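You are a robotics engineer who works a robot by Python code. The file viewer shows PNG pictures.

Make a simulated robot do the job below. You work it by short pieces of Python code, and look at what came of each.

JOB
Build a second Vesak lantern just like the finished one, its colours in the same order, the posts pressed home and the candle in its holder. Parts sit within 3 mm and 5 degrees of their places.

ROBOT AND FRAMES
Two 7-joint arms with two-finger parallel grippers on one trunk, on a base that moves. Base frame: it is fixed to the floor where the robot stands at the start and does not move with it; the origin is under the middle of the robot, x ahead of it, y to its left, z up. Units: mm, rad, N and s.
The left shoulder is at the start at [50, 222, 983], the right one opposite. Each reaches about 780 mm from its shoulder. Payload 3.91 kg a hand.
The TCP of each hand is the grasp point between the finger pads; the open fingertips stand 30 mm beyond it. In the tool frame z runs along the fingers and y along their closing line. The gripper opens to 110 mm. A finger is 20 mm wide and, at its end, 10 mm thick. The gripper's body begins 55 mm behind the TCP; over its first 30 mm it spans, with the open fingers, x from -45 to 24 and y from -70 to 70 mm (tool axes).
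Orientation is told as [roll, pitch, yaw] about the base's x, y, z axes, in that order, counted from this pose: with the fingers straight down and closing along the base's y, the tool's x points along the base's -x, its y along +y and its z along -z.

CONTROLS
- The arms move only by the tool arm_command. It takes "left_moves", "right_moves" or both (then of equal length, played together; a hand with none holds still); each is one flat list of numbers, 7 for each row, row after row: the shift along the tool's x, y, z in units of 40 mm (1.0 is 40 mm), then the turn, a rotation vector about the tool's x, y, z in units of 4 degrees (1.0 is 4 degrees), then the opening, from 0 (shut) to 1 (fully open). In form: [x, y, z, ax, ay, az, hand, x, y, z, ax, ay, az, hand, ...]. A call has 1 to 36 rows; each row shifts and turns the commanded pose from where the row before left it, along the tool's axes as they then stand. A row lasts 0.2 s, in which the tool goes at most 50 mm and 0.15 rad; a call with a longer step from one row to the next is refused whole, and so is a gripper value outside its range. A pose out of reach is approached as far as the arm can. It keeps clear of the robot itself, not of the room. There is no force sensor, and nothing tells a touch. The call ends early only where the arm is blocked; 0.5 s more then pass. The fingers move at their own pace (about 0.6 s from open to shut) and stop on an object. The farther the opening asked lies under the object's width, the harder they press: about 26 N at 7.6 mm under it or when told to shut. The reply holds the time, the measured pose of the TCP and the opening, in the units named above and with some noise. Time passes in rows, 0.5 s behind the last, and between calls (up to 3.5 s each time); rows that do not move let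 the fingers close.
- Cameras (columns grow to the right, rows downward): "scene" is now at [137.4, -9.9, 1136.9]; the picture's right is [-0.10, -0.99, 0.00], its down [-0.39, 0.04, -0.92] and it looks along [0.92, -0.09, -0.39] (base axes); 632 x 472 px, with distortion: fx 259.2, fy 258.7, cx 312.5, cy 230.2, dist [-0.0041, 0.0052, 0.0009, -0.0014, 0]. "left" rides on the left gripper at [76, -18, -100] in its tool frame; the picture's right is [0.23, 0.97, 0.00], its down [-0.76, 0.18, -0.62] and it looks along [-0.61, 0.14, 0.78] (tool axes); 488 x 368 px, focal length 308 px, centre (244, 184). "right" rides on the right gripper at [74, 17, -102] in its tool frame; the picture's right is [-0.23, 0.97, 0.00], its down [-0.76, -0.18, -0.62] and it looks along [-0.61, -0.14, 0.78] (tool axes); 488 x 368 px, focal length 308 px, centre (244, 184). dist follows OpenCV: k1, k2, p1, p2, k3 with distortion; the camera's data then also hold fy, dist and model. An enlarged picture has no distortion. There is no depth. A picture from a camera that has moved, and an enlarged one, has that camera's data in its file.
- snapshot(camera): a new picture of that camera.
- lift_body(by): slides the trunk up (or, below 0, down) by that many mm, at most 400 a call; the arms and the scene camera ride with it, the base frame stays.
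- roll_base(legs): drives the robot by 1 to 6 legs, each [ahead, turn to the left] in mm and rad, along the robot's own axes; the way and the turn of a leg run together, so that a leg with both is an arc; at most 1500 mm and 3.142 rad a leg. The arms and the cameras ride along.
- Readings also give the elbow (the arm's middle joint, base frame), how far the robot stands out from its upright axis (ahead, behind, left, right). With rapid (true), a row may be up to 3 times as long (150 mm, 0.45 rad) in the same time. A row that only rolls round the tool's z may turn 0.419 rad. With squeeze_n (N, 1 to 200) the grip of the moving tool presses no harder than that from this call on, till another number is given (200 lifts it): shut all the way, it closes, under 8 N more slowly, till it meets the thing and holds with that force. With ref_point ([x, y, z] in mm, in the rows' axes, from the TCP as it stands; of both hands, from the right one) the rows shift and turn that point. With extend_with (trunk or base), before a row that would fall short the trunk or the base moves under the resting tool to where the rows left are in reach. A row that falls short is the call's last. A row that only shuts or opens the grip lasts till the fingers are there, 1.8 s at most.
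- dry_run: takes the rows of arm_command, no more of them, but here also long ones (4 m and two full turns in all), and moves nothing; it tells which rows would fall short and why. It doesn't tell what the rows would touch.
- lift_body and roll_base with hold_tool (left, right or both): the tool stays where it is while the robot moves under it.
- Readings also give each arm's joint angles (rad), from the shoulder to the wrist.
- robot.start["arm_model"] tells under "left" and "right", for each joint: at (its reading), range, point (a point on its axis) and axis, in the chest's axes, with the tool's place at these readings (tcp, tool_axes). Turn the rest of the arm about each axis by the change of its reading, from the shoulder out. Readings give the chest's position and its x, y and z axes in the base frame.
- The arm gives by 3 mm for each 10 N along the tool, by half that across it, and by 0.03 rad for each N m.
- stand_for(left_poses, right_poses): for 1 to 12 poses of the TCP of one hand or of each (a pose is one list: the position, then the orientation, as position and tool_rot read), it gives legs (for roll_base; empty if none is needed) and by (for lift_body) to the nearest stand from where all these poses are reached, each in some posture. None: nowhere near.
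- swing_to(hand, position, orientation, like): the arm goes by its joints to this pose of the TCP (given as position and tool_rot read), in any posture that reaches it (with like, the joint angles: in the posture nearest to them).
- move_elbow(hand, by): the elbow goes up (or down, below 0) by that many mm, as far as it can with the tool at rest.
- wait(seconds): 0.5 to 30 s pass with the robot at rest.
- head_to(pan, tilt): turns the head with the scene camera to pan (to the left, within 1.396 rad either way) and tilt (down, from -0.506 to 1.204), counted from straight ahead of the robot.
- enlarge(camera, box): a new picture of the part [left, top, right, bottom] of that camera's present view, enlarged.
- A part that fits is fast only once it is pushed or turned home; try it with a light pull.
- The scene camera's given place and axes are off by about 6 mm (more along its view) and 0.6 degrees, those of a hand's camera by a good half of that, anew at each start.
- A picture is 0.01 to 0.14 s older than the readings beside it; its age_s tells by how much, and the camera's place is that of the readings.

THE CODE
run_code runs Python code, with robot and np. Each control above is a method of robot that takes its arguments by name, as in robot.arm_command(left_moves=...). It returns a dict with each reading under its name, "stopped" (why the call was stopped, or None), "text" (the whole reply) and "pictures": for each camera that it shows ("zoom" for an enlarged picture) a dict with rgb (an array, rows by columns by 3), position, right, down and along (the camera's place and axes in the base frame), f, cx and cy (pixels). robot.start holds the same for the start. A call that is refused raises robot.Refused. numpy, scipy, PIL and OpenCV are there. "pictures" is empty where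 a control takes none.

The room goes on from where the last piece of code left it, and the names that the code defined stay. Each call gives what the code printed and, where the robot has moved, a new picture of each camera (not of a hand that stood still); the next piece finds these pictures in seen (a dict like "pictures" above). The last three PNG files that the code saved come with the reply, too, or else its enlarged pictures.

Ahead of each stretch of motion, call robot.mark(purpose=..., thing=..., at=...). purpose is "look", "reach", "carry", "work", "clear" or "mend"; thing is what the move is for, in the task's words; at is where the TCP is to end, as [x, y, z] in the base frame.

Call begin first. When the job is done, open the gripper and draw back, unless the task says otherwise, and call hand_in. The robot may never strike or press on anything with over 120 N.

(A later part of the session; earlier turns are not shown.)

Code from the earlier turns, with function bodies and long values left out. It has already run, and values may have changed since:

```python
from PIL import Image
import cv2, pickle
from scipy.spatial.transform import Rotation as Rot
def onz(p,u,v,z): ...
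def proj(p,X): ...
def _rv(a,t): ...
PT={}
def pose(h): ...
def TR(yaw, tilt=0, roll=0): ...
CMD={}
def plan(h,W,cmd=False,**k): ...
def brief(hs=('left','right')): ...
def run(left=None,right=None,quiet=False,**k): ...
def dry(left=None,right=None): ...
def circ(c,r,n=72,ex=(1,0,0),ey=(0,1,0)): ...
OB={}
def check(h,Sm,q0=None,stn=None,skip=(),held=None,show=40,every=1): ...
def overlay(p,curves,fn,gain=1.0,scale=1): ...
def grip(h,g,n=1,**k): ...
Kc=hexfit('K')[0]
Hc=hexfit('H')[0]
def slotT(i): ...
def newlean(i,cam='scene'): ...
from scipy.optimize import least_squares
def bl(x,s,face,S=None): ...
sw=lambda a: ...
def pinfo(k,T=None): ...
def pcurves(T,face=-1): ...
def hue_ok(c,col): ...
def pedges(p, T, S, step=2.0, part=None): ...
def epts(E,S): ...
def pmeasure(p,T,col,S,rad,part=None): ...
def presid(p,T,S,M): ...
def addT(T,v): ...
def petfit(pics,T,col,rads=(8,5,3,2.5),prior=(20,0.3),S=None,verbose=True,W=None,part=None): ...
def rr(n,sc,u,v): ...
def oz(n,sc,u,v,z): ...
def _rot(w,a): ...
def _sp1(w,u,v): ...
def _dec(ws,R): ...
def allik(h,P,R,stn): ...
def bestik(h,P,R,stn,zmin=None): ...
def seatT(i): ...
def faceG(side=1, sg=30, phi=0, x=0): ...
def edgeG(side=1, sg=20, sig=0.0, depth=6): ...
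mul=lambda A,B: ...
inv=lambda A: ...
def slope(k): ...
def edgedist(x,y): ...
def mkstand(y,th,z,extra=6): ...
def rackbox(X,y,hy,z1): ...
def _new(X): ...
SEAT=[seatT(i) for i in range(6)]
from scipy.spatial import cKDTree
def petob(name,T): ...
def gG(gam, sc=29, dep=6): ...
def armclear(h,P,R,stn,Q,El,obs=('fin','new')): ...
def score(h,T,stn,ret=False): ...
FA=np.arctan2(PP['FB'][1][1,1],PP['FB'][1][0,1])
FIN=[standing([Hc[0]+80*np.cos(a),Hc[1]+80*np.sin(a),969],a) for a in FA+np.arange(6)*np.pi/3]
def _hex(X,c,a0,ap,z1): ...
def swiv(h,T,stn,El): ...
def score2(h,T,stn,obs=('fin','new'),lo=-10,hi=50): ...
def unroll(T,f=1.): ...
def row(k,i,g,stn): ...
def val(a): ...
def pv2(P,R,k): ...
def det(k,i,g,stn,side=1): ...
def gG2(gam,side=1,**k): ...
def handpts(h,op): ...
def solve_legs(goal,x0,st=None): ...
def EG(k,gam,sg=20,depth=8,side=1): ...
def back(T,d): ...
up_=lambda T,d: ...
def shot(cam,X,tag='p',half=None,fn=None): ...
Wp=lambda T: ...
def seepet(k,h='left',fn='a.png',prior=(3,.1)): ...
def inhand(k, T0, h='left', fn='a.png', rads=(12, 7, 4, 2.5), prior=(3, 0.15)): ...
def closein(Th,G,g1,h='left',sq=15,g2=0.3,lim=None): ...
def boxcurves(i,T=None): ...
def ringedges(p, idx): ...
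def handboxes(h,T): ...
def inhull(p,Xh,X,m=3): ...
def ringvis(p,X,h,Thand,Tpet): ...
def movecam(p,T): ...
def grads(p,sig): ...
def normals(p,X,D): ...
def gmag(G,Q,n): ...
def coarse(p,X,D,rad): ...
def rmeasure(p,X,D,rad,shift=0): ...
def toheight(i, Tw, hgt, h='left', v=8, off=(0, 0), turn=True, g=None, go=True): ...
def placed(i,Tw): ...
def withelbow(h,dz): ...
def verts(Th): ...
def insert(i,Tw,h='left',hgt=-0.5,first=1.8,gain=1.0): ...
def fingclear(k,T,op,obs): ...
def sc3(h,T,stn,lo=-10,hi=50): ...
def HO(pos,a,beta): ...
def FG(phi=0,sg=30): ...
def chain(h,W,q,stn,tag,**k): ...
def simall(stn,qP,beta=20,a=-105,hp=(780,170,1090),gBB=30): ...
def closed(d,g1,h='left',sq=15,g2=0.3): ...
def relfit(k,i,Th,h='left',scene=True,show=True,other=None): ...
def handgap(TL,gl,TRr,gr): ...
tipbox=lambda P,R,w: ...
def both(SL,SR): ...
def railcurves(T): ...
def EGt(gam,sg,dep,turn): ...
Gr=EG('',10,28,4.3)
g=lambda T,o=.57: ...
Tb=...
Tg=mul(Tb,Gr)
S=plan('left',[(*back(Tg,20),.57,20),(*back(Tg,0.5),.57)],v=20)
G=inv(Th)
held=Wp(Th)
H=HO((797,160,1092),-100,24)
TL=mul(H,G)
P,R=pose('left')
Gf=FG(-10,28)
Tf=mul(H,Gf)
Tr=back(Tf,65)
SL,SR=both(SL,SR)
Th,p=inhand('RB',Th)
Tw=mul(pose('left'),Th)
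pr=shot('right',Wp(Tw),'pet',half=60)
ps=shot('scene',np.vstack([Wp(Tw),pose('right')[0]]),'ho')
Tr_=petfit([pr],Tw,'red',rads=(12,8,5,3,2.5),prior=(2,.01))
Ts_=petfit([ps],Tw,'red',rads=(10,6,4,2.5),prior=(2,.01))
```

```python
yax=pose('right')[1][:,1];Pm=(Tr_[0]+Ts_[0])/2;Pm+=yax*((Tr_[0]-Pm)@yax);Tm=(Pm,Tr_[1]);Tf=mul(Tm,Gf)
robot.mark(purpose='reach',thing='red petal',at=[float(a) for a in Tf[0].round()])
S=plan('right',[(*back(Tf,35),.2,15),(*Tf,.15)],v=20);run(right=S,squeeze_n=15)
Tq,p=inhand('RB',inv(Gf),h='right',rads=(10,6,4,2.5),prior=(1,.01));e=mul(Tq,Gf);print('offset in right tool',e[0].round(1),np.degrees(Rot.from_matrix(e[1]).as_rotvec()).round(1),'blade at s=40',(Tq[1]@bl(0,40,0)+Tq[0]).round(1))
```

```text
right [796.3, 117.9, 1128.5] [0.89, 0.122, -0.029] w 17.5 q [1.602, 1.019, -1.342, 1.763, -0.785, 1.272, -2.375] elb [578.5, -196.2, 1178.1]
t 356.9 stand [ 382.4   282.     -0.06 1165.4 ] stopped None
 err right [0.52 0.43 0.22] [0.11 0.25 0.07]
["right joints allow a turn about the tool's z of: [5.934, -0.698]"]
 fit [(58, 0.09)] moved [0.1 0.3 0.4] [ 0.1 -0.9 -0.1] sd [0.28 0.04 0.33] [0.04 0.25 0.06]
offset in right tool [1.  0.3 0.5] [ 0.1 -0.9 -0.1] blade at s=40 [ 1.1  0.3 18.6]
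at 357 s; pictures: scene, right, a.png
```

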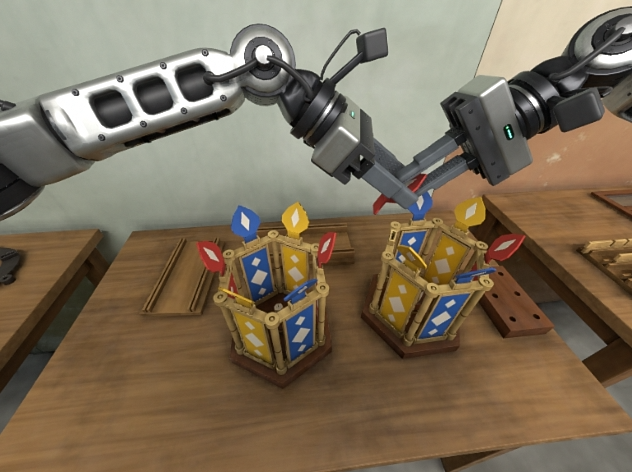

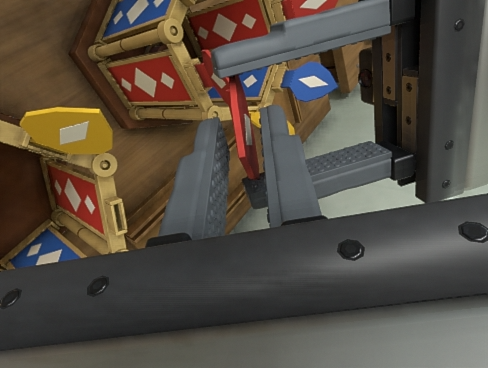

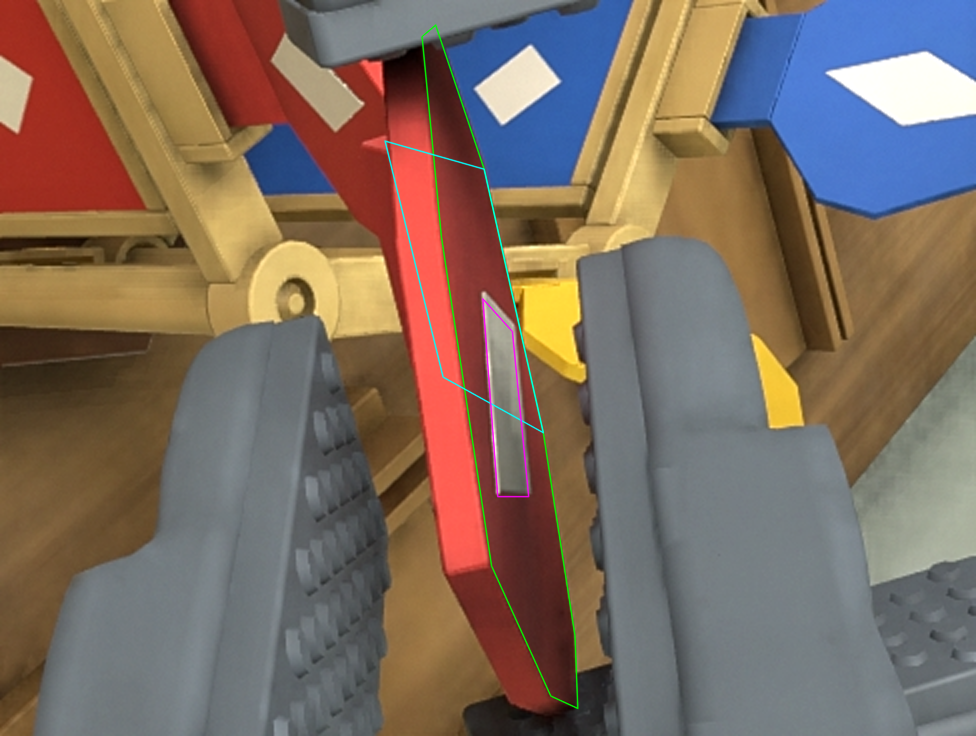

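```python
grip('right',0.0,squeeze_n=15);CMD['right']=pose('right')
Tq=(Tq[0]-[0,0.3,0],Tq[1]);Gq=inv(Tq);heldR=Wp(Tq);Tp=mul(SEAT[5],Gq)
P,R=pose('left');Pr,Rr=pose('right')
SL=plan('left',[(*back((P,R),55),.62,30),(np.array([790,400,1165.]),TR(1.2,-0.5),.8,100),(np.array([720,540,1130.]),TR(0.7,0.0),1.0)],g0=.62,vseg=[25])
SR=plan('right',[(np.array([828,105,1130.]),TR(-1.85,0.05,0.52),0.,40),(*up_(Tp,85),0.,25),(*up_(Tp,23),0.)],vseg=[None,None,22],w=0.14);SR=[SR[0]]*4+SR
SL,SR=both(SL,SR);check('left',SL);check('right',SR,held=heldR)
print('gap',[int(handgap(a[:2],.62,b[:2],0.03)) for a,b in zip(SL,SR)][:18],len(SL))
print('held-left',[int(cKDTree(np.vstack(list(handpts('left',.62).values()))@a[1].T+a[0]).query(heldR@b[1].T+b[0])[0].min()) for a,b in zip(SL,SR)][:12])
r=dry(left=SL,right=SR);r=dry(right=SR[4:]+[(*Tp,0.)])
```

```text
right width 2.4 stopped None
rows 34 unreach [] q end [ 1.83  1.2  -1.27  2.13 -1.18  1.96 -1.36] elbow [ 580.32  763.98 1203.03]
  near: []
rows 34 unreach [] q end [ 1.86  0.25 -1.85  1.34 -1.51  1.84  1.35] elbow [ 698.84  -14.34 1243.94]
  near: [((10.6), 'held', 'new', 34)]
gap [19, 19, 22, 37, 61, 94, 132, 170, 208, 226, 223, 223, 232, 247, 258, 257, 247, 241] 35
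held-left [6, 6, 20, 42, 66, 94, 128, 162, 200, 228, 255, 283]
every row is in reach
right hand would fall short: row 19, 20, 21, 22, 23, 24, 25, 26, 27 (row 19: the arm would meet the other arm; short by 4.0 mm and 0.14 rad; the last pose is in reach with the trunk moved by -150.0 mm; with extend_with the robot looks for a place from which the rows are in reach)
at 358 s; pictures: scene, right
```

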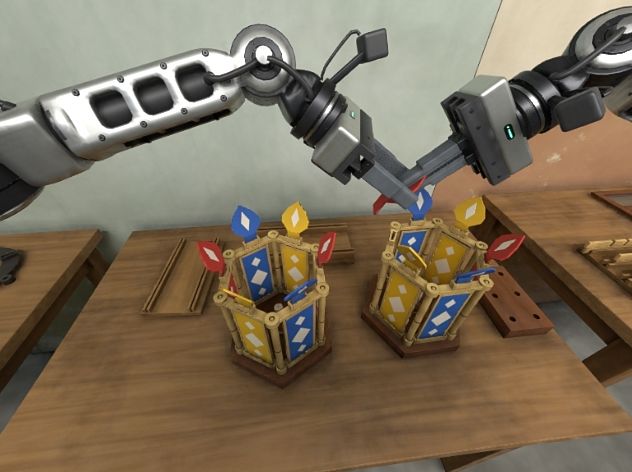

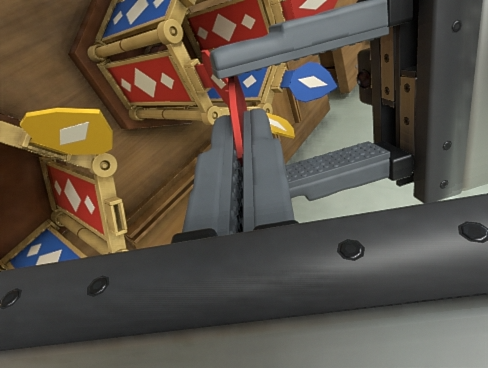

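```python
r=dry(left=SL+[SL[-1]],right=SR+[(*Tp,0.)])
if r['text'].startswith('every'):
    robot.mark(purpose='carry',thing='red petal',at=[float(a) for a in Tp[0].round()])
    grip('left',.62);run(left=SL,right=SR)
    Tq2,Ht,Tw=relfit('RB',5,Tq,h='right')
```

```text
every row is in reach
left width 67.4 stopped None
left [718.4, 540.0, 1130.3] [0.0, 0.005, 0.705] w 110.1 q [1.827, 1.199, -1.276, 2.138, -1.178, 1.96, -1.349] elb [575.8, 764.4, 1203.7]
right [873.8, 124.9, 1043.8] [0.448, 0.166, 2.786] w 2.4 q [1.958, 0.22, -2.012, 1.353, -1.384, 1.73, 1.34] elb [693.5, -5.7, 1273.6]
t 365.7 stand [ 382.8   283.1    -0.06 1167.5 ] stopped None
 err left [-1.6  0.   0.3] [-0.19  0.22  0.29]
 err right [-0.72 -0.38 -0.98] [-0.07  0.45  0.02]
["left joints allow a turn about the tool's z of: [1.571, -4.363]", "right joints allow a turn about the tool's z of: [1.745, -4.363]"]
 n,med [(217, 0.16), (36, 0.19), (385, 0.27), (74, 0.21)] hand err [-0.2 -0.6  0.7] [-0.07 -0.12 -0.04] in-hand [ 1.   0.  -1.3] [ 0.  -0.5 -0.2]
 TAB END: along -0.24 outward -0.97 above floor 24.18 (box top 12.4) | turn (about along, outward, up)  [-0.3  0.8 -0.1]
at 366 s; pictures: scene, right, left, a.png, b.png
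```

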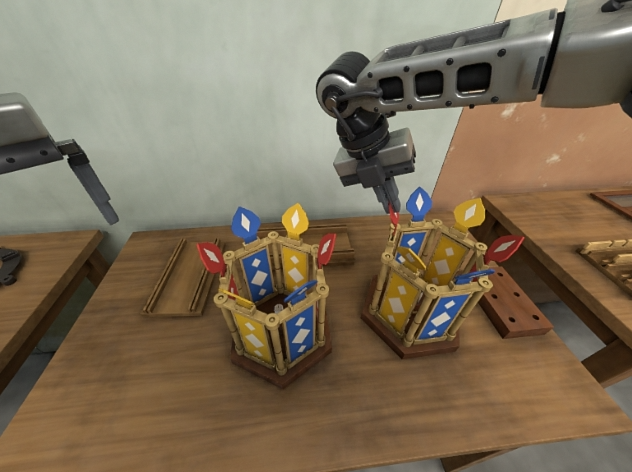

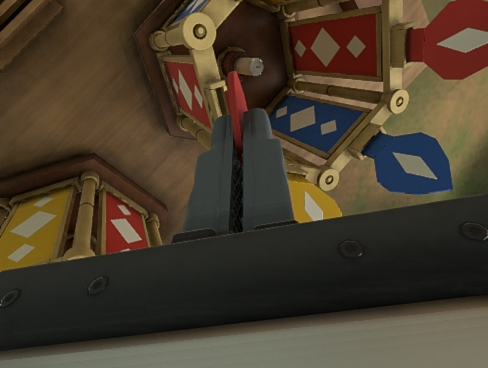

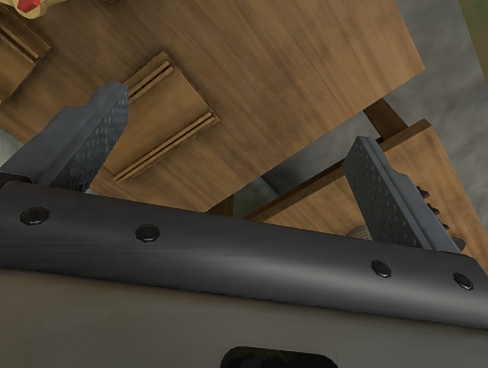

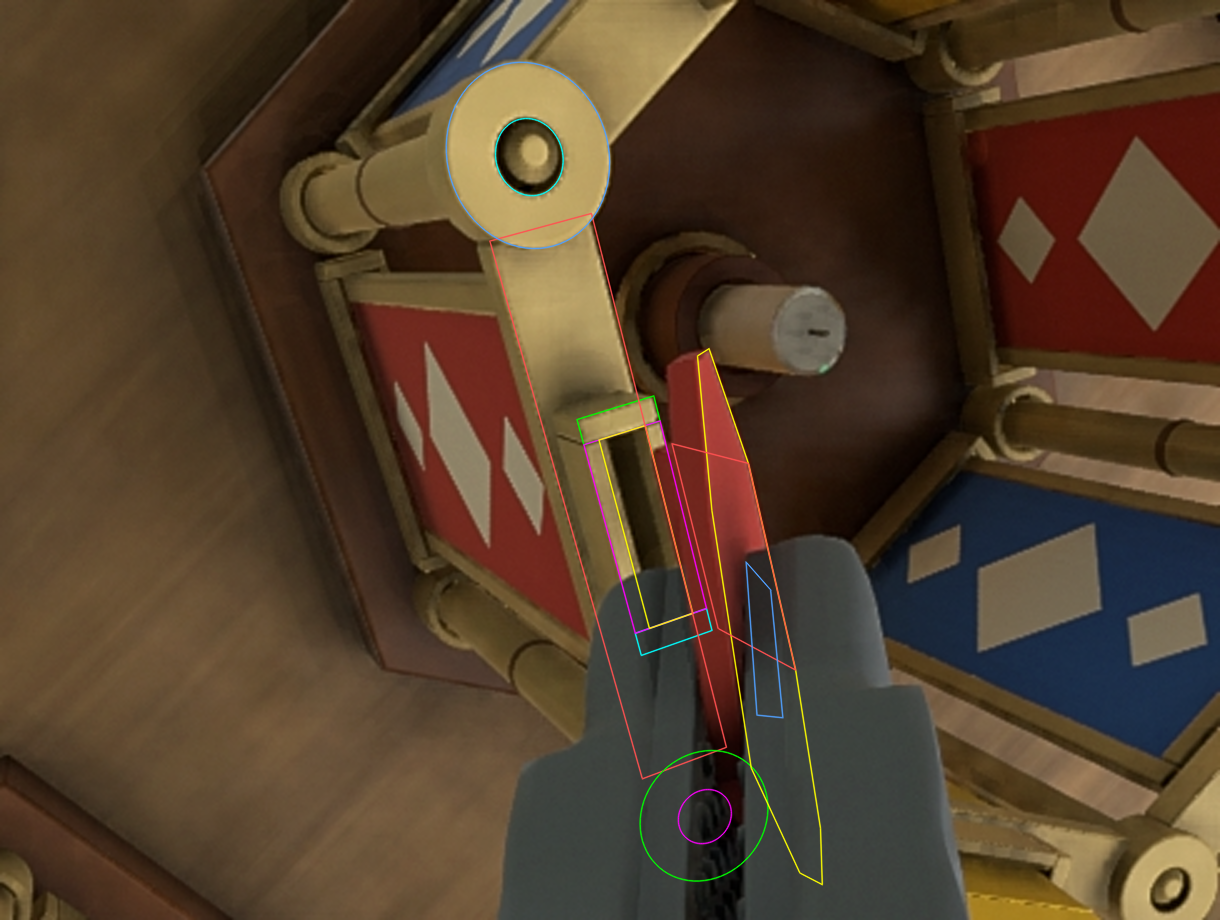

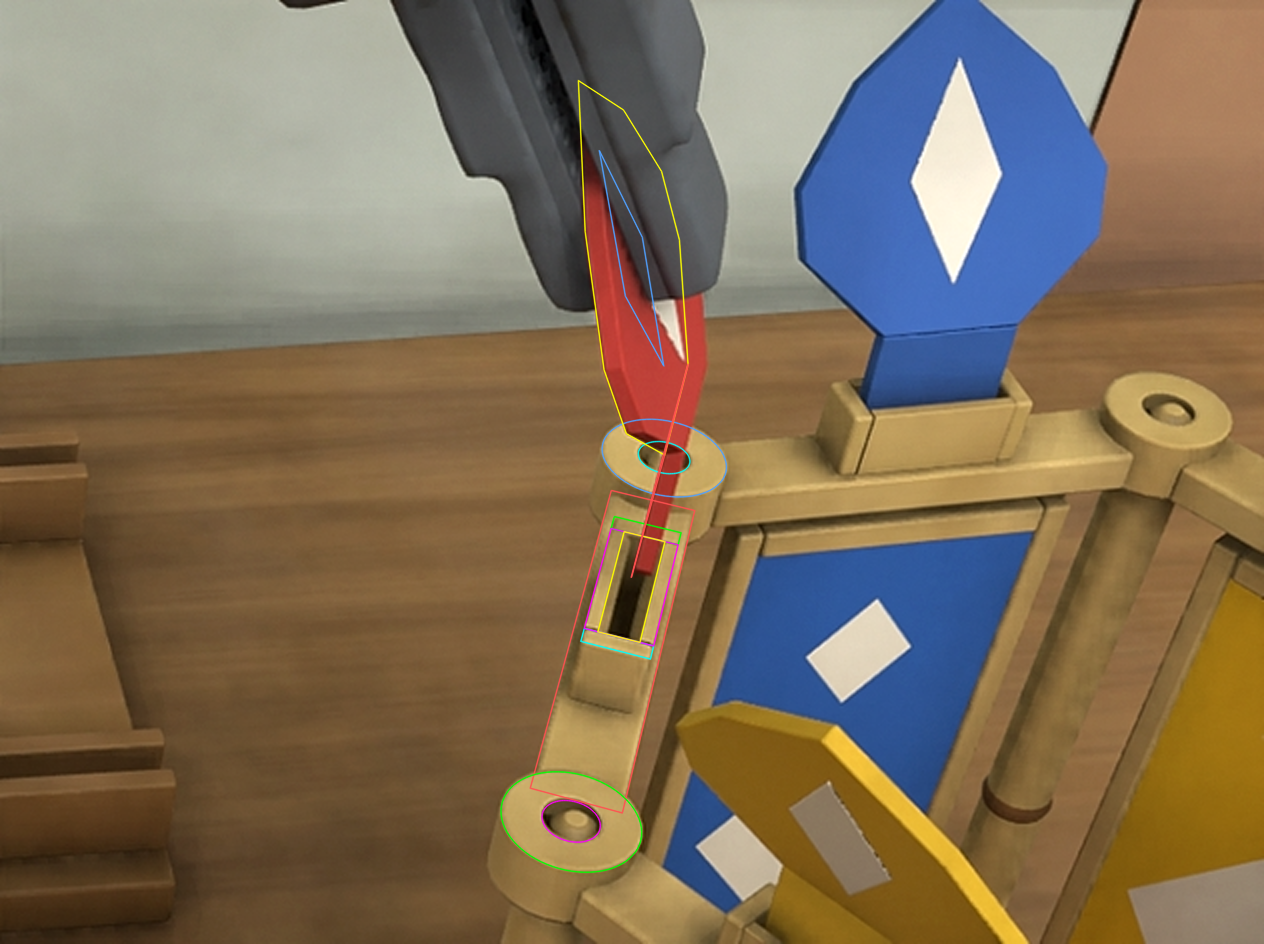

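```python
toheight(5,Tw,14.7,h='right',v=7)
Tq2,Ht,Tw=relfit('RB',5,Tq2,h='right')
```

```text
right [872.4, 125.2, 1036.5] [0.443, 0.183, 2.787] w 2.4 q [1.95, 0.222, -2.019, 1.375, -1.401, 1.705, 1.368] elb [696.6, -6.4, 1267.2]
t 366.5 stand [ 382.8   283.     -0.06 1167.5 ] stopped None
 err right [-0.92 -0.6   2.14] [ 0.01 -0.18  0.06]
["right joints allow a turn about the tool's z of: [1.745, -4.363]"]
 n,med [(216, 0.16), (41, 0.21), (361, 0.28), (72, 0.2)] hand err [ 0.4 -0.  -1.1] [-0.05 -0.04 -0.11] in-hand [-0.   0.1 -0.5] [-0.1 -0.1 -0. ]
 TAB END: along -0.28 outward 0.00 above floor 15.53 (box top 12.4) | turn (about along, outward, up)  [ 0. -0. -0.]
at 366 s; pictures: scene, right, a.png, b.png
```

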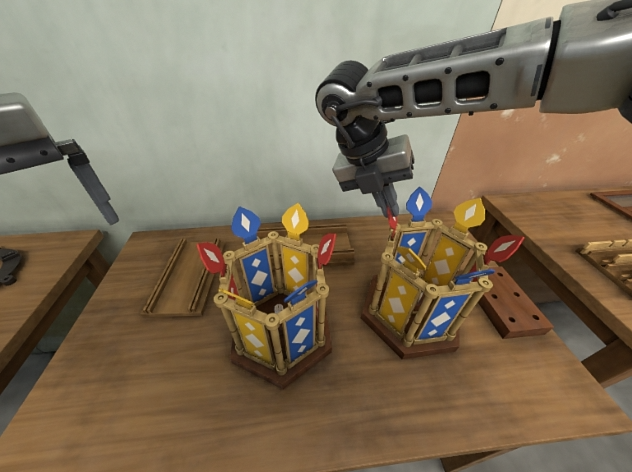

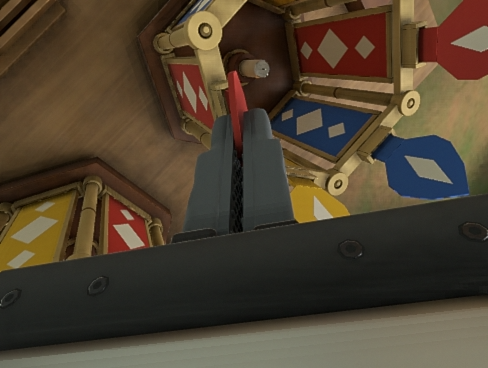

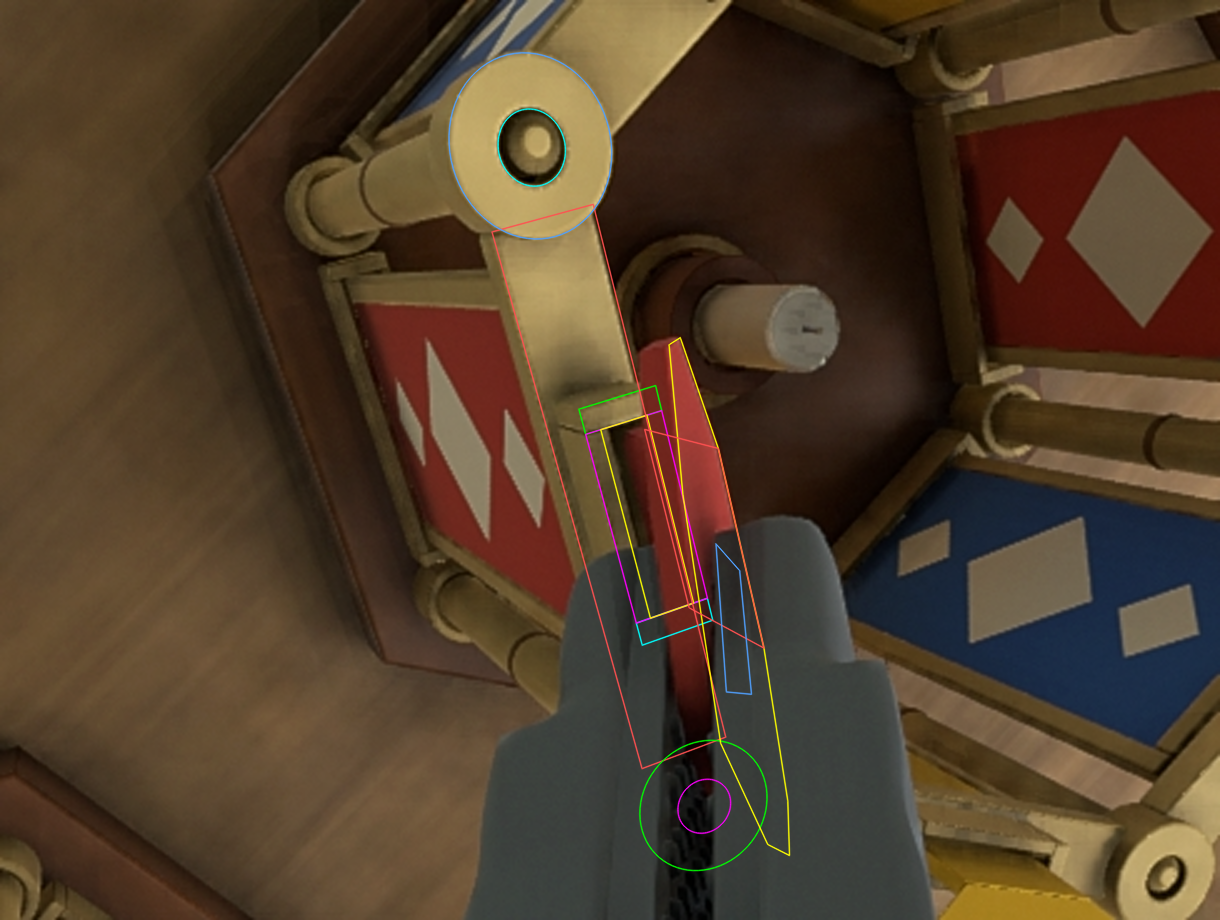

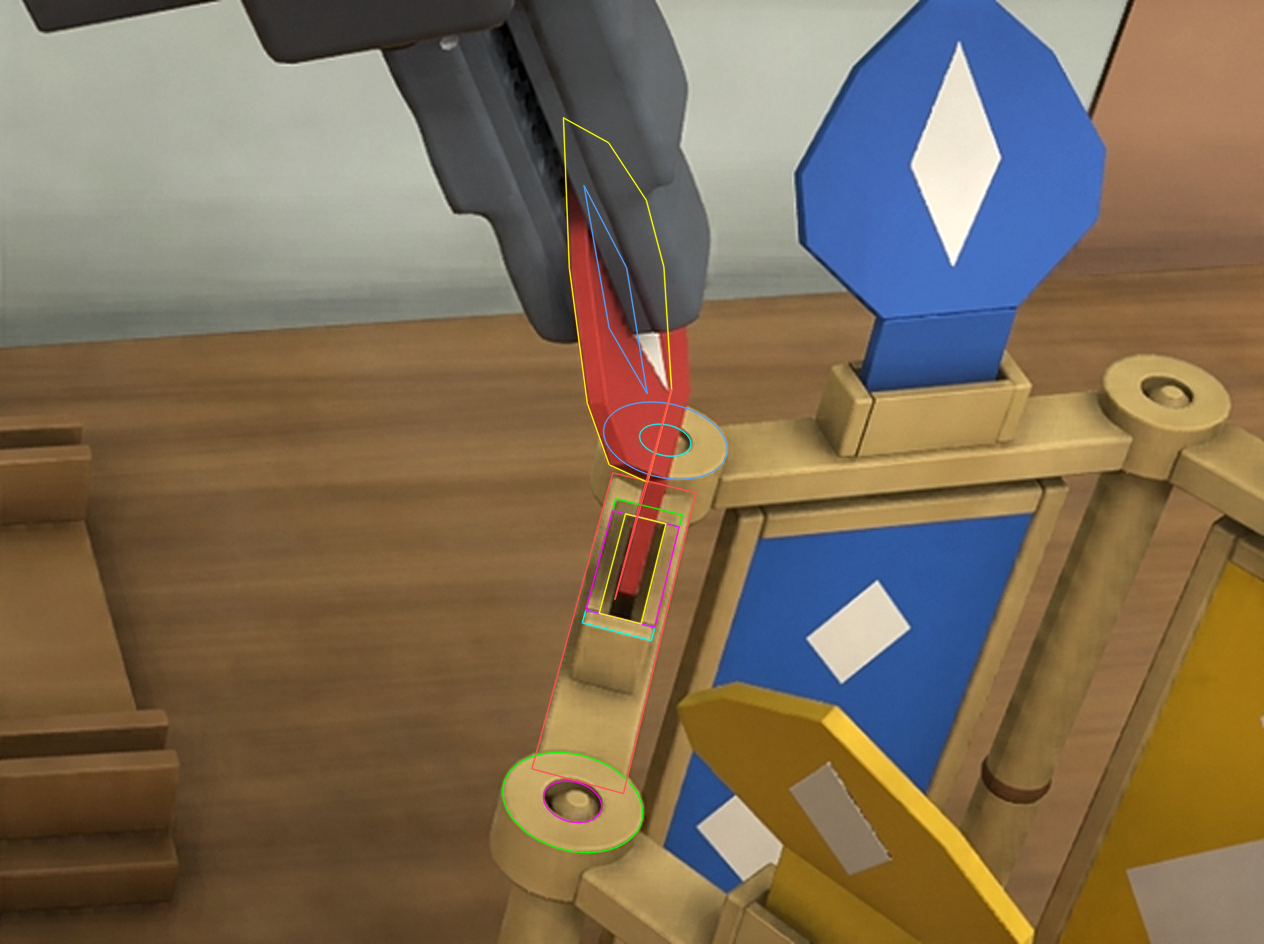

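```python
insert(5,Tw,h='right',hgt=0.2,first=2,gain=0.8)
Tq2,Ht,Tw=relfit('RB',5,Tq2,h='right')
```

```text
right [873.0, 125.6, 1021.1] [0.443, 0.184, 2.787] w 2.4 q [1.923, 0.222, -2.032, 1.377, -1.419, 1.682, 1.379] elb [694.4, -6.9, 1260.7]
t 367.5 stand [ 382.7   283.1    -0.06 1167.6 ] stopped None
 err right [ 0.4   0.5  -0.07] [-0.02 -0.05  0.  ]
["right joints allow a turn about the tool's z of: [1.571, -4.363]"]
 n,med [(192, 0.17), (36, 0.18), (321, 0.28), (54, 0.21)] hand err [-0.  -0.8 -1.2] [-0.09  0.02  0.05] in-hand [-0.1  0.1 -0.3] [-0.1 -0.2  0. ]
 TAB END: along -0.17 outward -0.31 above floor 0.30 (box top 12.4) | turn (about along, outward, up)  [-0.1  0.1  0. ]
at 368 s; pictures: scene, right, a.png, b.png
```

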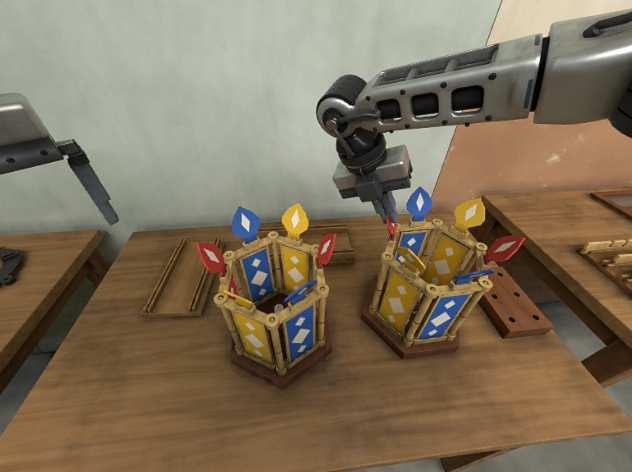

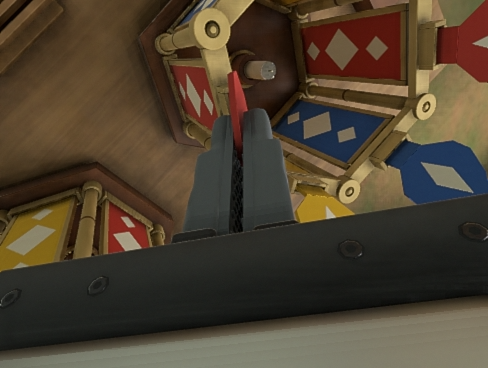

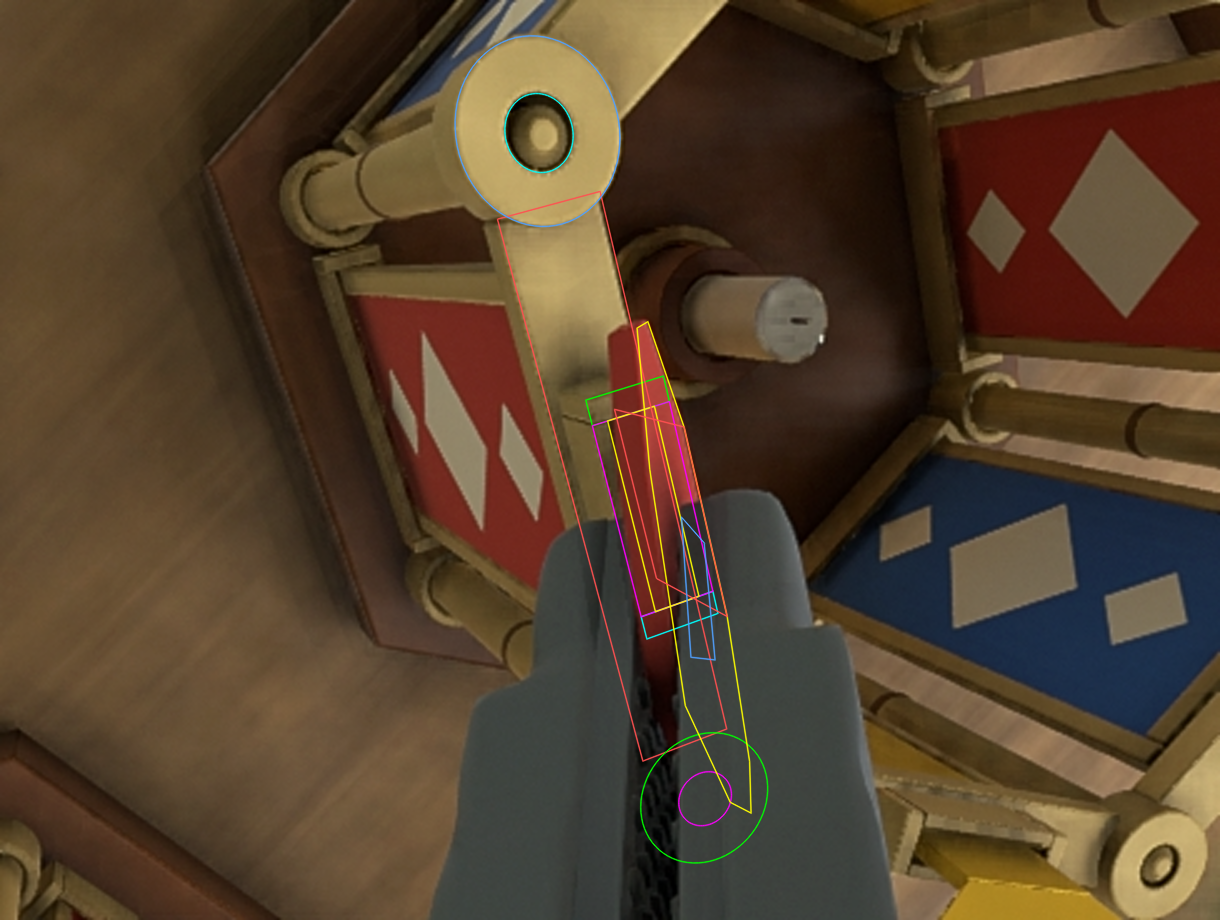

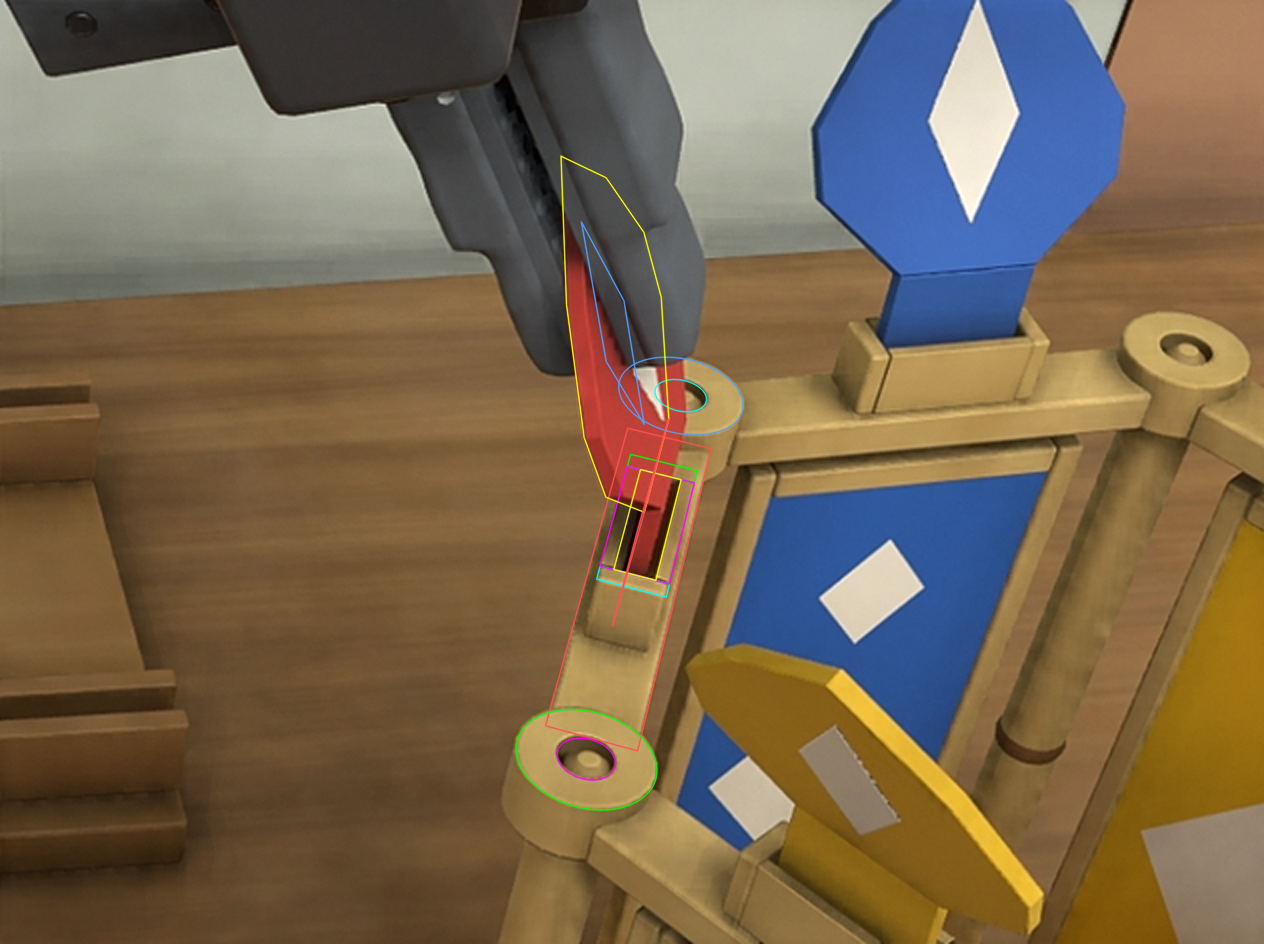

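```python
Pr,Rr=pose('right');Pend=np.array([660,-75,1130.])
S=plan('right',[(*back((Pr,Rr),55),.25,20),(np.array([800,50,1125.]),TR(-2.2,0.1,0.15),.6,80),(Pend,TR(0.45,0.33),1.0)],g0=.22,vseg=[22],w=0.145)
placed(5,mul(SEAT[5],(np.array([0,1.3,0]),_rv([1,0,0],-0.06))));check('right',S);r=dry(right=S)
if r['text'].startswith('every'):
    robot.mark(purpose='clear',thing='red petal',at=[660,-75,1130]);grip('right',.22);run(right=S,squeeze_n=200)
    allp=np.vstack([Wp(SEAT[i]) for i in range(6)]);ps=shot('scene',np.vstack([allp,circ(Kc*[1,1,0]+[0,0,745],115)]),'all',fn='a.png');pr=shot('right',allp,'all',fn='b.png')
```

```text
rows 33 unreach [] q end [ 2.23  1.67 -1.59  2.27 -1.24  1.76 -2.96] elbow [ 397.79 -238.92 1162.13]
  near: [((6.1), 'fing', 'p5', 0), ((35.1), 'fing', 'new', 0), ((38.7), 'body', 'fin', 0)]
every row is in reach
right width 24.6 stopped None
right [660.9, -74.7, 1127.7] [0.009, -0.332, 0.441] w 109.7 q [2.129, 1.669, -1.503, 2.278, -1.236, 1.742, -2.951] elb [394.4, -241.0, 1167.0]
t 375.2 stand [ 384.    281.     -0.06 1167.6 ] stopped None
 err right [ 0.9  0.3 -2.3] [ 0.49  0.11 -0.35]
["right joints allow a turn about the tool's z of: [5.934, 0.0]"]
at 375 s; pictures: scene, right, a.png, b.png
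```

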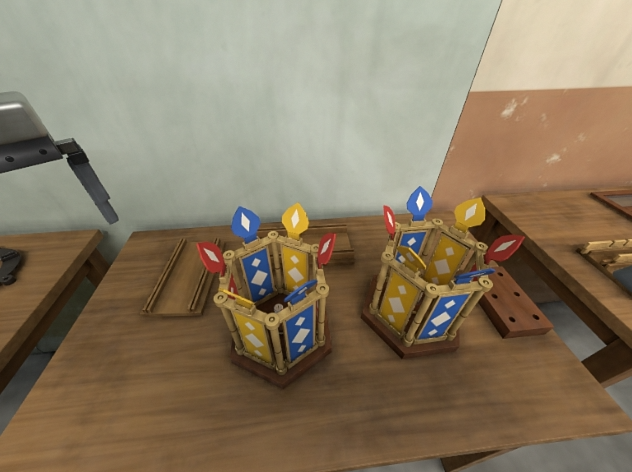

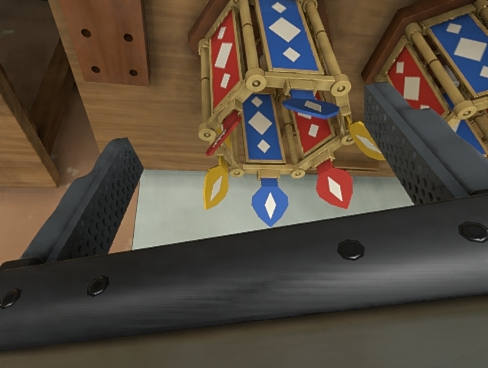

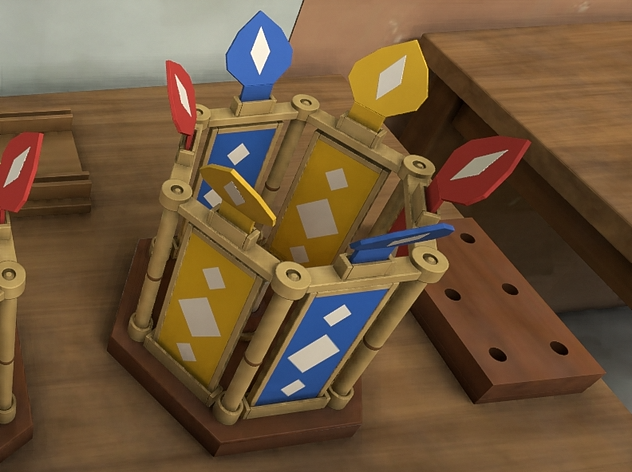

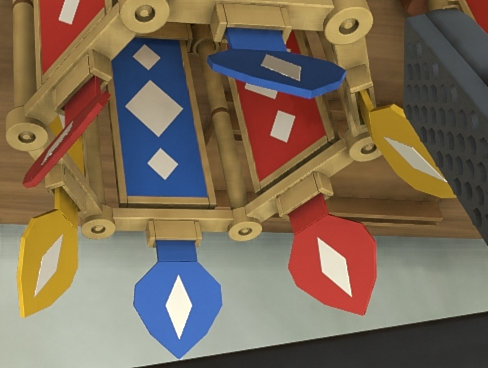

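```python
def alignring(cam,h=None):
    ring=np.array([PT['K%d'%i]*[1,1,0]+[0,0,950] for i in range(6)]);p=shot(cam,np.vstack([ring+[12,12,0],ring-[12,12,0]]),'ring');X,D=ringedges(p,range(6));x=np.zeros(6);c=Kc*[1,1,0]+[0,0,950]
    TT=lambda x:(c+x[:3]-Rot.from_rotvec(x[3:]).as_matrix()@c,Rot.from_rotvec(x[3:]).as_matrix())
    for it,rad in enumerate((3,2.5,2)):
        q=movecam(p,TT(x));v=ringvis(q,X,h or 'right',pose(h) if h else None,None);sh=coarse(q,X[v],D[v],8)[0] if it==0 else 0;M=rmeasure(q,X[v],D[v],rad,sh)
        def f(x):
            r=((proj(movecam(p,TT(x)),M[0])-M[1])*M[2]).sum(1);r=np.sign(r)*.8*np.sqrt(np.log1p((r/.8)**2));return np.r_[r*.6,x[:3]/2,x[3:]/.005]
        x=least_squares(f,x,x_scale=[1,1,1,.005,.005,.005]).x
    print(cam,'ring vs model',(-x[:3]).round(1),np.degrees(-x[3:]).round(2),len(M[0]));return TT(x),movecam(p,TT(x))
As,qs=alignring('scene');Ar,qr_=alignring('right','right')
cols=['blue','yellow','red']*2;FINAL={}
for i in range(6):
    T0=mul(SEAT[i],(np.array([0,1.1,0]),_rv([1,0,0],-0.055)))
    pics=[movecam(shot('scene',Wp(T0),'p'),As),movecam(shot('right',Wp(T0),'p'),Ar)]
    T=petfit(pics,T0,cols[i],rads=(8,5,3,2.5),prior=(3,.1),verbose=False,part='blade');FINAL[i]=T;rel=mul(inv(SEAT[i]),T);e=rel[0]+rel[1]@[0,0,-25]+[0,0,25];com=rel[0]+rel[1]@np.array([0,8.5,16])-[0,8.5,16]
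    print(i,cols[i],'tab end',e.round(1),'neck',rel[0].round(1),'centre',com.round(1),'turn',np.degrees(Rot.from_matrix(rel[1]).as_rotvec()).round(1))
overlay(qs,sum([pcurves(FINAL[i])[:1] for i in range(6)],[]),'a.png',1.1,2)
# the finished lantern's petals
fc=['blue','red','yellow']*2
for j in range(6):
    p=shot('scene',Wp(FIN[j]),'f');T=petfit([p],FIN[j],fc[j],rads=(10,6,4,2.5),prior=(1.5,.1),verbose=False,part='blade');rel=mul(inv(FIN[j]),T);print('finished',j,round(np.degrees(FA)+60*j),fc[j],rel[0].round(1),np.degrees(Rot.from_matrix(rel[1]).as_rotvec()).round(1))
shot('scene',np.vstack([Wp(T) for T in FIN]+[circ(Hc*[1,1,0]+[0,0,745],115)]),'fin',fn='b.png');
```

```text
scene ring vs model [0.9 0.1 0. ] [-0.12 -0.02 -0.11] 755
right ring vs model [ 0.9 -0.1  0. ] [ 0.04 -0.01 -0.13] 730
0 blue tab end [-0.6 -0.1  0.3] neck [-0.5  1.2  0.3] centre [-0.5  2.  -0.2] turn [-3.   0.2  0.1]
1 yellow tab end [-0.6 -0.3  0.3] neck [-0.7  1.   0.2] centre [-0.6  1.8 -0.2] turn [-2.9 -0.2 -1. ]
2 red tab end [ 0.5 -0.6  0.3] neck [0.6 0.7 0.3] centre [ 0.7  1.6 -0.2] turn [-3.2  0.2  0.1]
3 blue tab end [ 0.2 -1.   0.3] neck [0.2 0.6 0.2] centre [ 0.2  1.5 -0.3] turn [-3.5  0.  -0.2]
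4 yellow tab end [-0.2 -0.6  0.6] neck [-0.2  0.9  0.6] centre [-0.3  1.9  0. ] turn [-3.5 -0.1  0.2]
5 red tab end [ 0.5 -0.2  0.2] neck [0.6 1.1 0.1] centre [ 0.6  1.9 -0.3] turn [-3.1  0.3  0.5]
finished 0 33 blue [ 0.1  0.8 -0.8] [ 0.4 -0.   0.3]
finished 1 93 red [ 0.9  0.5 -1.5] [-0.   0.2  0.1]
finished 2 153 yellow [-0.3 -0.1 -0.4] [-0.2  0.7 -0.3]
finished 3 213 blue [-0.8 -1.9 -2.9] [-0.2  0.   0.1]
finished 4 273 red [-0.5 -0.2 -0.8] [ 0.2 -0.1 -0.2]
finished 5 333 yellow [-0.2  0.1 -0.7] [ 0.6 -0.2 -0.4]
at 375 s; pictures: a.png, b.png
```

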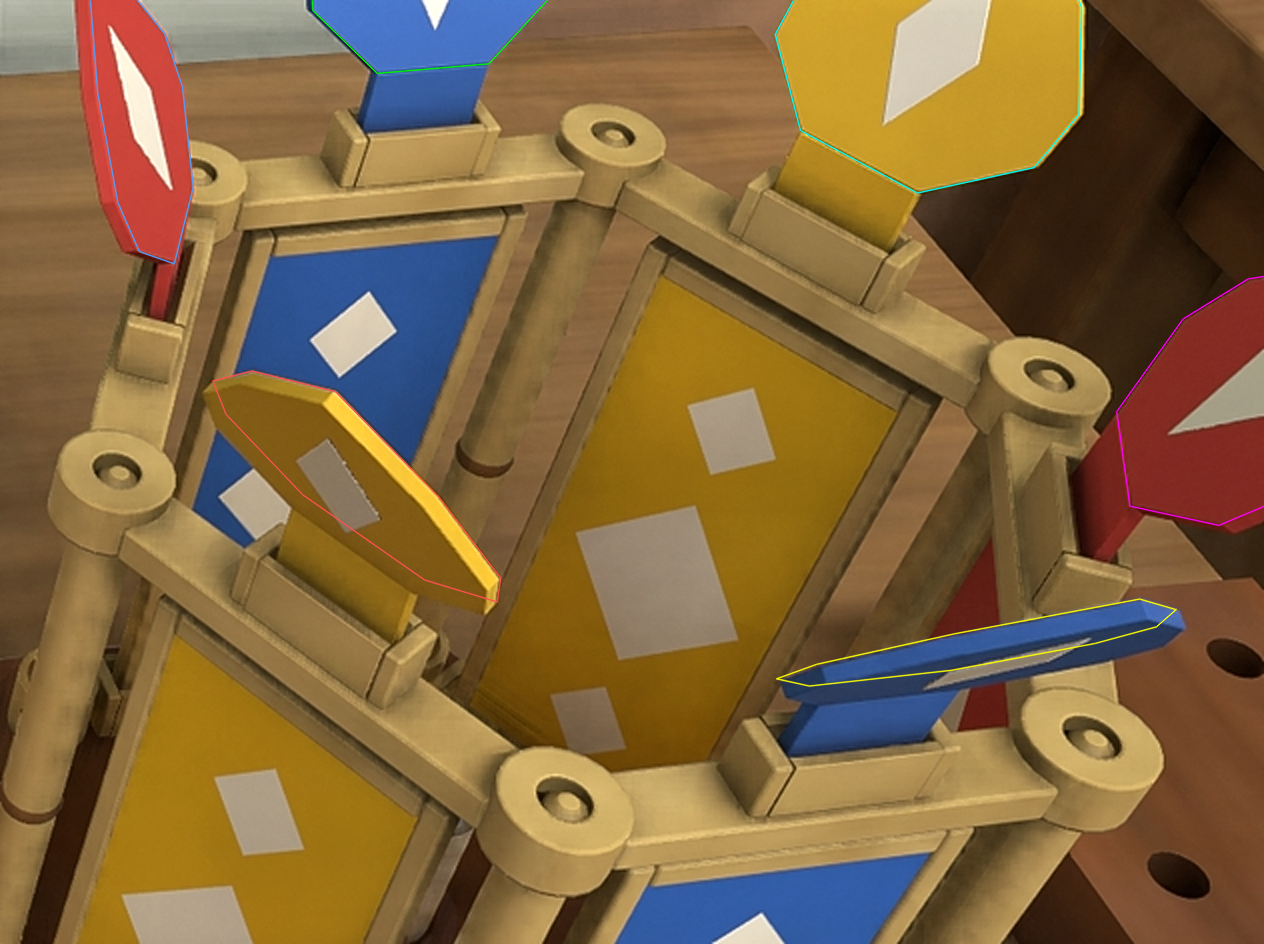

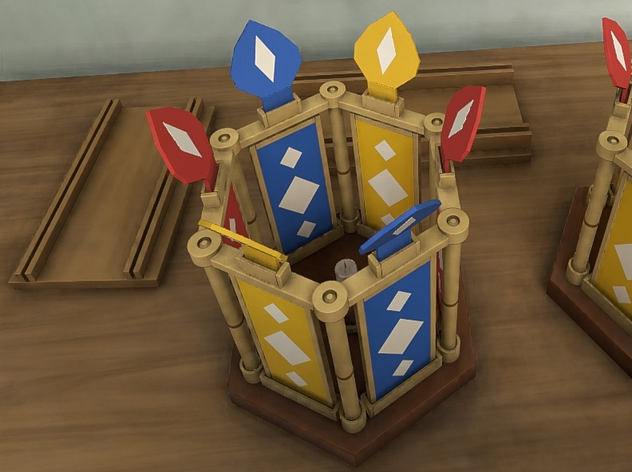

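```python
for cam in('scene','right'):
    print(cam)
    for i in range(6):
        try: newlean(i,cam)
        except Exception as e: print(i,'-',e)
c=Kc*[1,1,0];shot('scene',np.vstack([circ(c+[0,0,760],105),circ(c+[0,0,870],90)]),'low',fn='a.png');shot('right',np.vstack([circ(c+[0,0,800],105),circ(c+[0,0,950],100)]),'low',fn='b.png')
p=robot.snapshot(camera='scene')['pictures']['scene'];Image.fromarray(cv2.resize(p['rgb'],None,fx=2,fy=2,interpolation=cv2.INTER_CUBIC)).save('c.png');brief()
```

```text
scene
new 0 [(131, 0.3, 0.2)]
new 1 []
new 2 []
new 3 [(32.4, -0.1, -0.4), (81.7, 0.1, -0.2), (131, 0.1, -0.2)]
new 4 [(81.7, -0.7, -0.1), (131, -0.7, 0.0)]
new 5 []
right
new 0 [(131, 0.7, 0.3)]
new 1 [(32.4, -3.2, -7.1)]
new 2 [(32.4, -0.6, -0.3), (81.7, -0.4, -0.2), (131, -0.4, -0.2)]
new 3 [(32.4, -0.1, -0.5), (81.7, -0.2, -0.4), (131, -0.2, -0.4)]
new 4 []
new 5 [(131, 0.2, 0.1)]
left [718.4, 539.9, 1130.3] [0.0, 0.005, 0.705] w 110.1 q [1.829, 1.199, -1.274, 2.136, -1.176, 1.963, -1.349] elb [578.8, 765.0, 1207.2]
right [660.9, -74.7, 1127.7] [0.009, -0.332, 0.441] w 109.7 q [2.129, 1.669, -1.503, 2.278, -1.236, 1.742, -2.951] elb [394.4, -241.0, 1167.0]
t 375.2 stand [ 384.    281.     -0.06 1167.6 ] stopped None
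at 375 s; pictures: a.png, b.png, c.png
```

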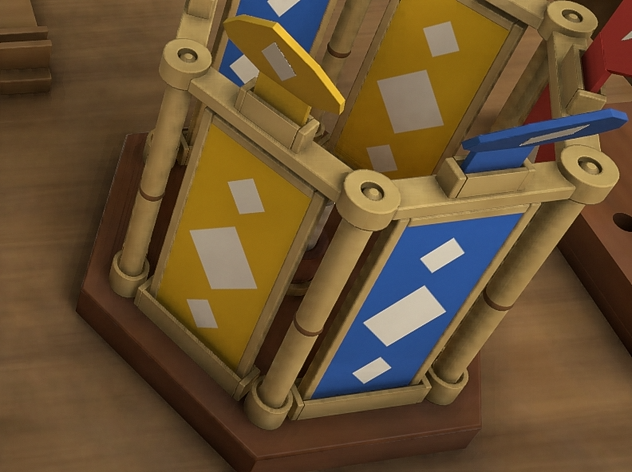

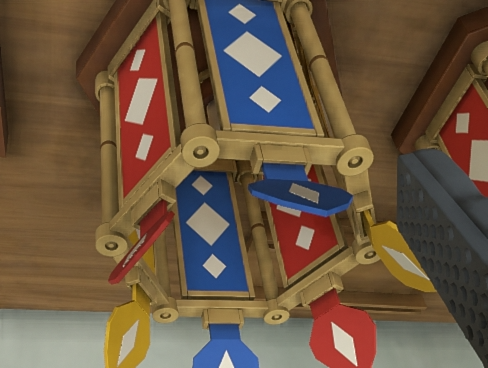

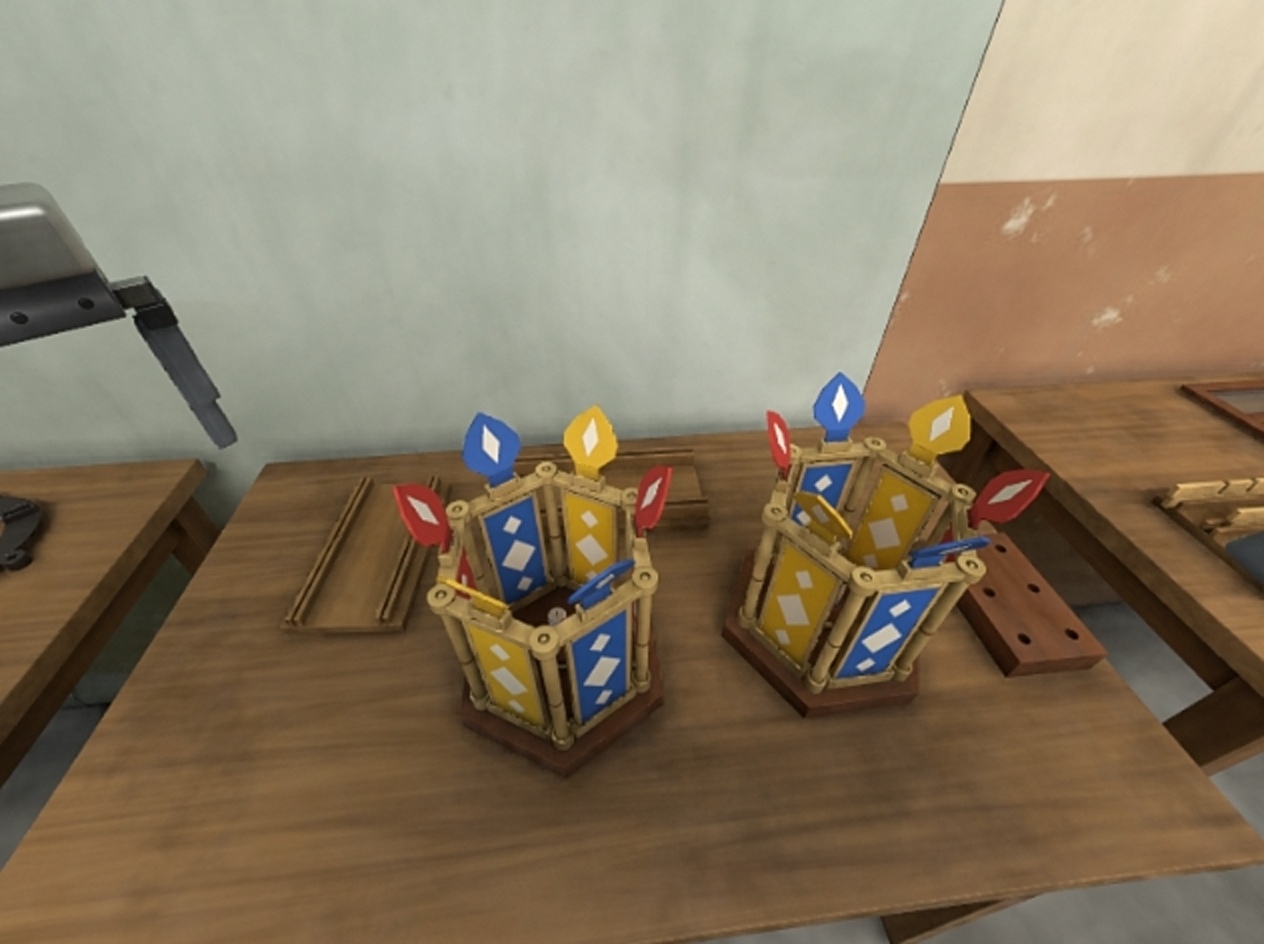

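```python
c,Rs=slotT(1);f=c*[1,1,0]+[0,0,766.2];p=shot('scene',np.array([f+Rs@[a,0,b] for a in(-35,35) for b in(20,170)]),'t');im=p['rgb'].astype(float);sg=np.sign((p['position']-f)@Rs[:,1])
m=((im[...,2]>0.6*im[...,0])&(im.max(2)>70)).astype(np.uint8);n,lab,st,cen=cv2.connectedComponentsWithStats(m)
for h in(81.7,131):
    uv=proj(p,f+Rs@[0,sg*2.4,h])[0];j=lab[int(uv[1]),int(uv[0])];L=(onz(p,*cen[j],766.2+h)-f)@Rs;print(h,j,st[j,4],'along %.1f across %.1f'%(L[0],L[1]-sg*2.4))
overlay(p,[(f+Rs@[0,sg*2.4,h])[None] for h in(32.4,81.7,131)],'a.png',1.2,1.5)
```

```text
81.7 15 5839 along 0.7 across 0.8
131 11 1729 along 0.6 across 0.2
at 375 s; pictures: a.png
```

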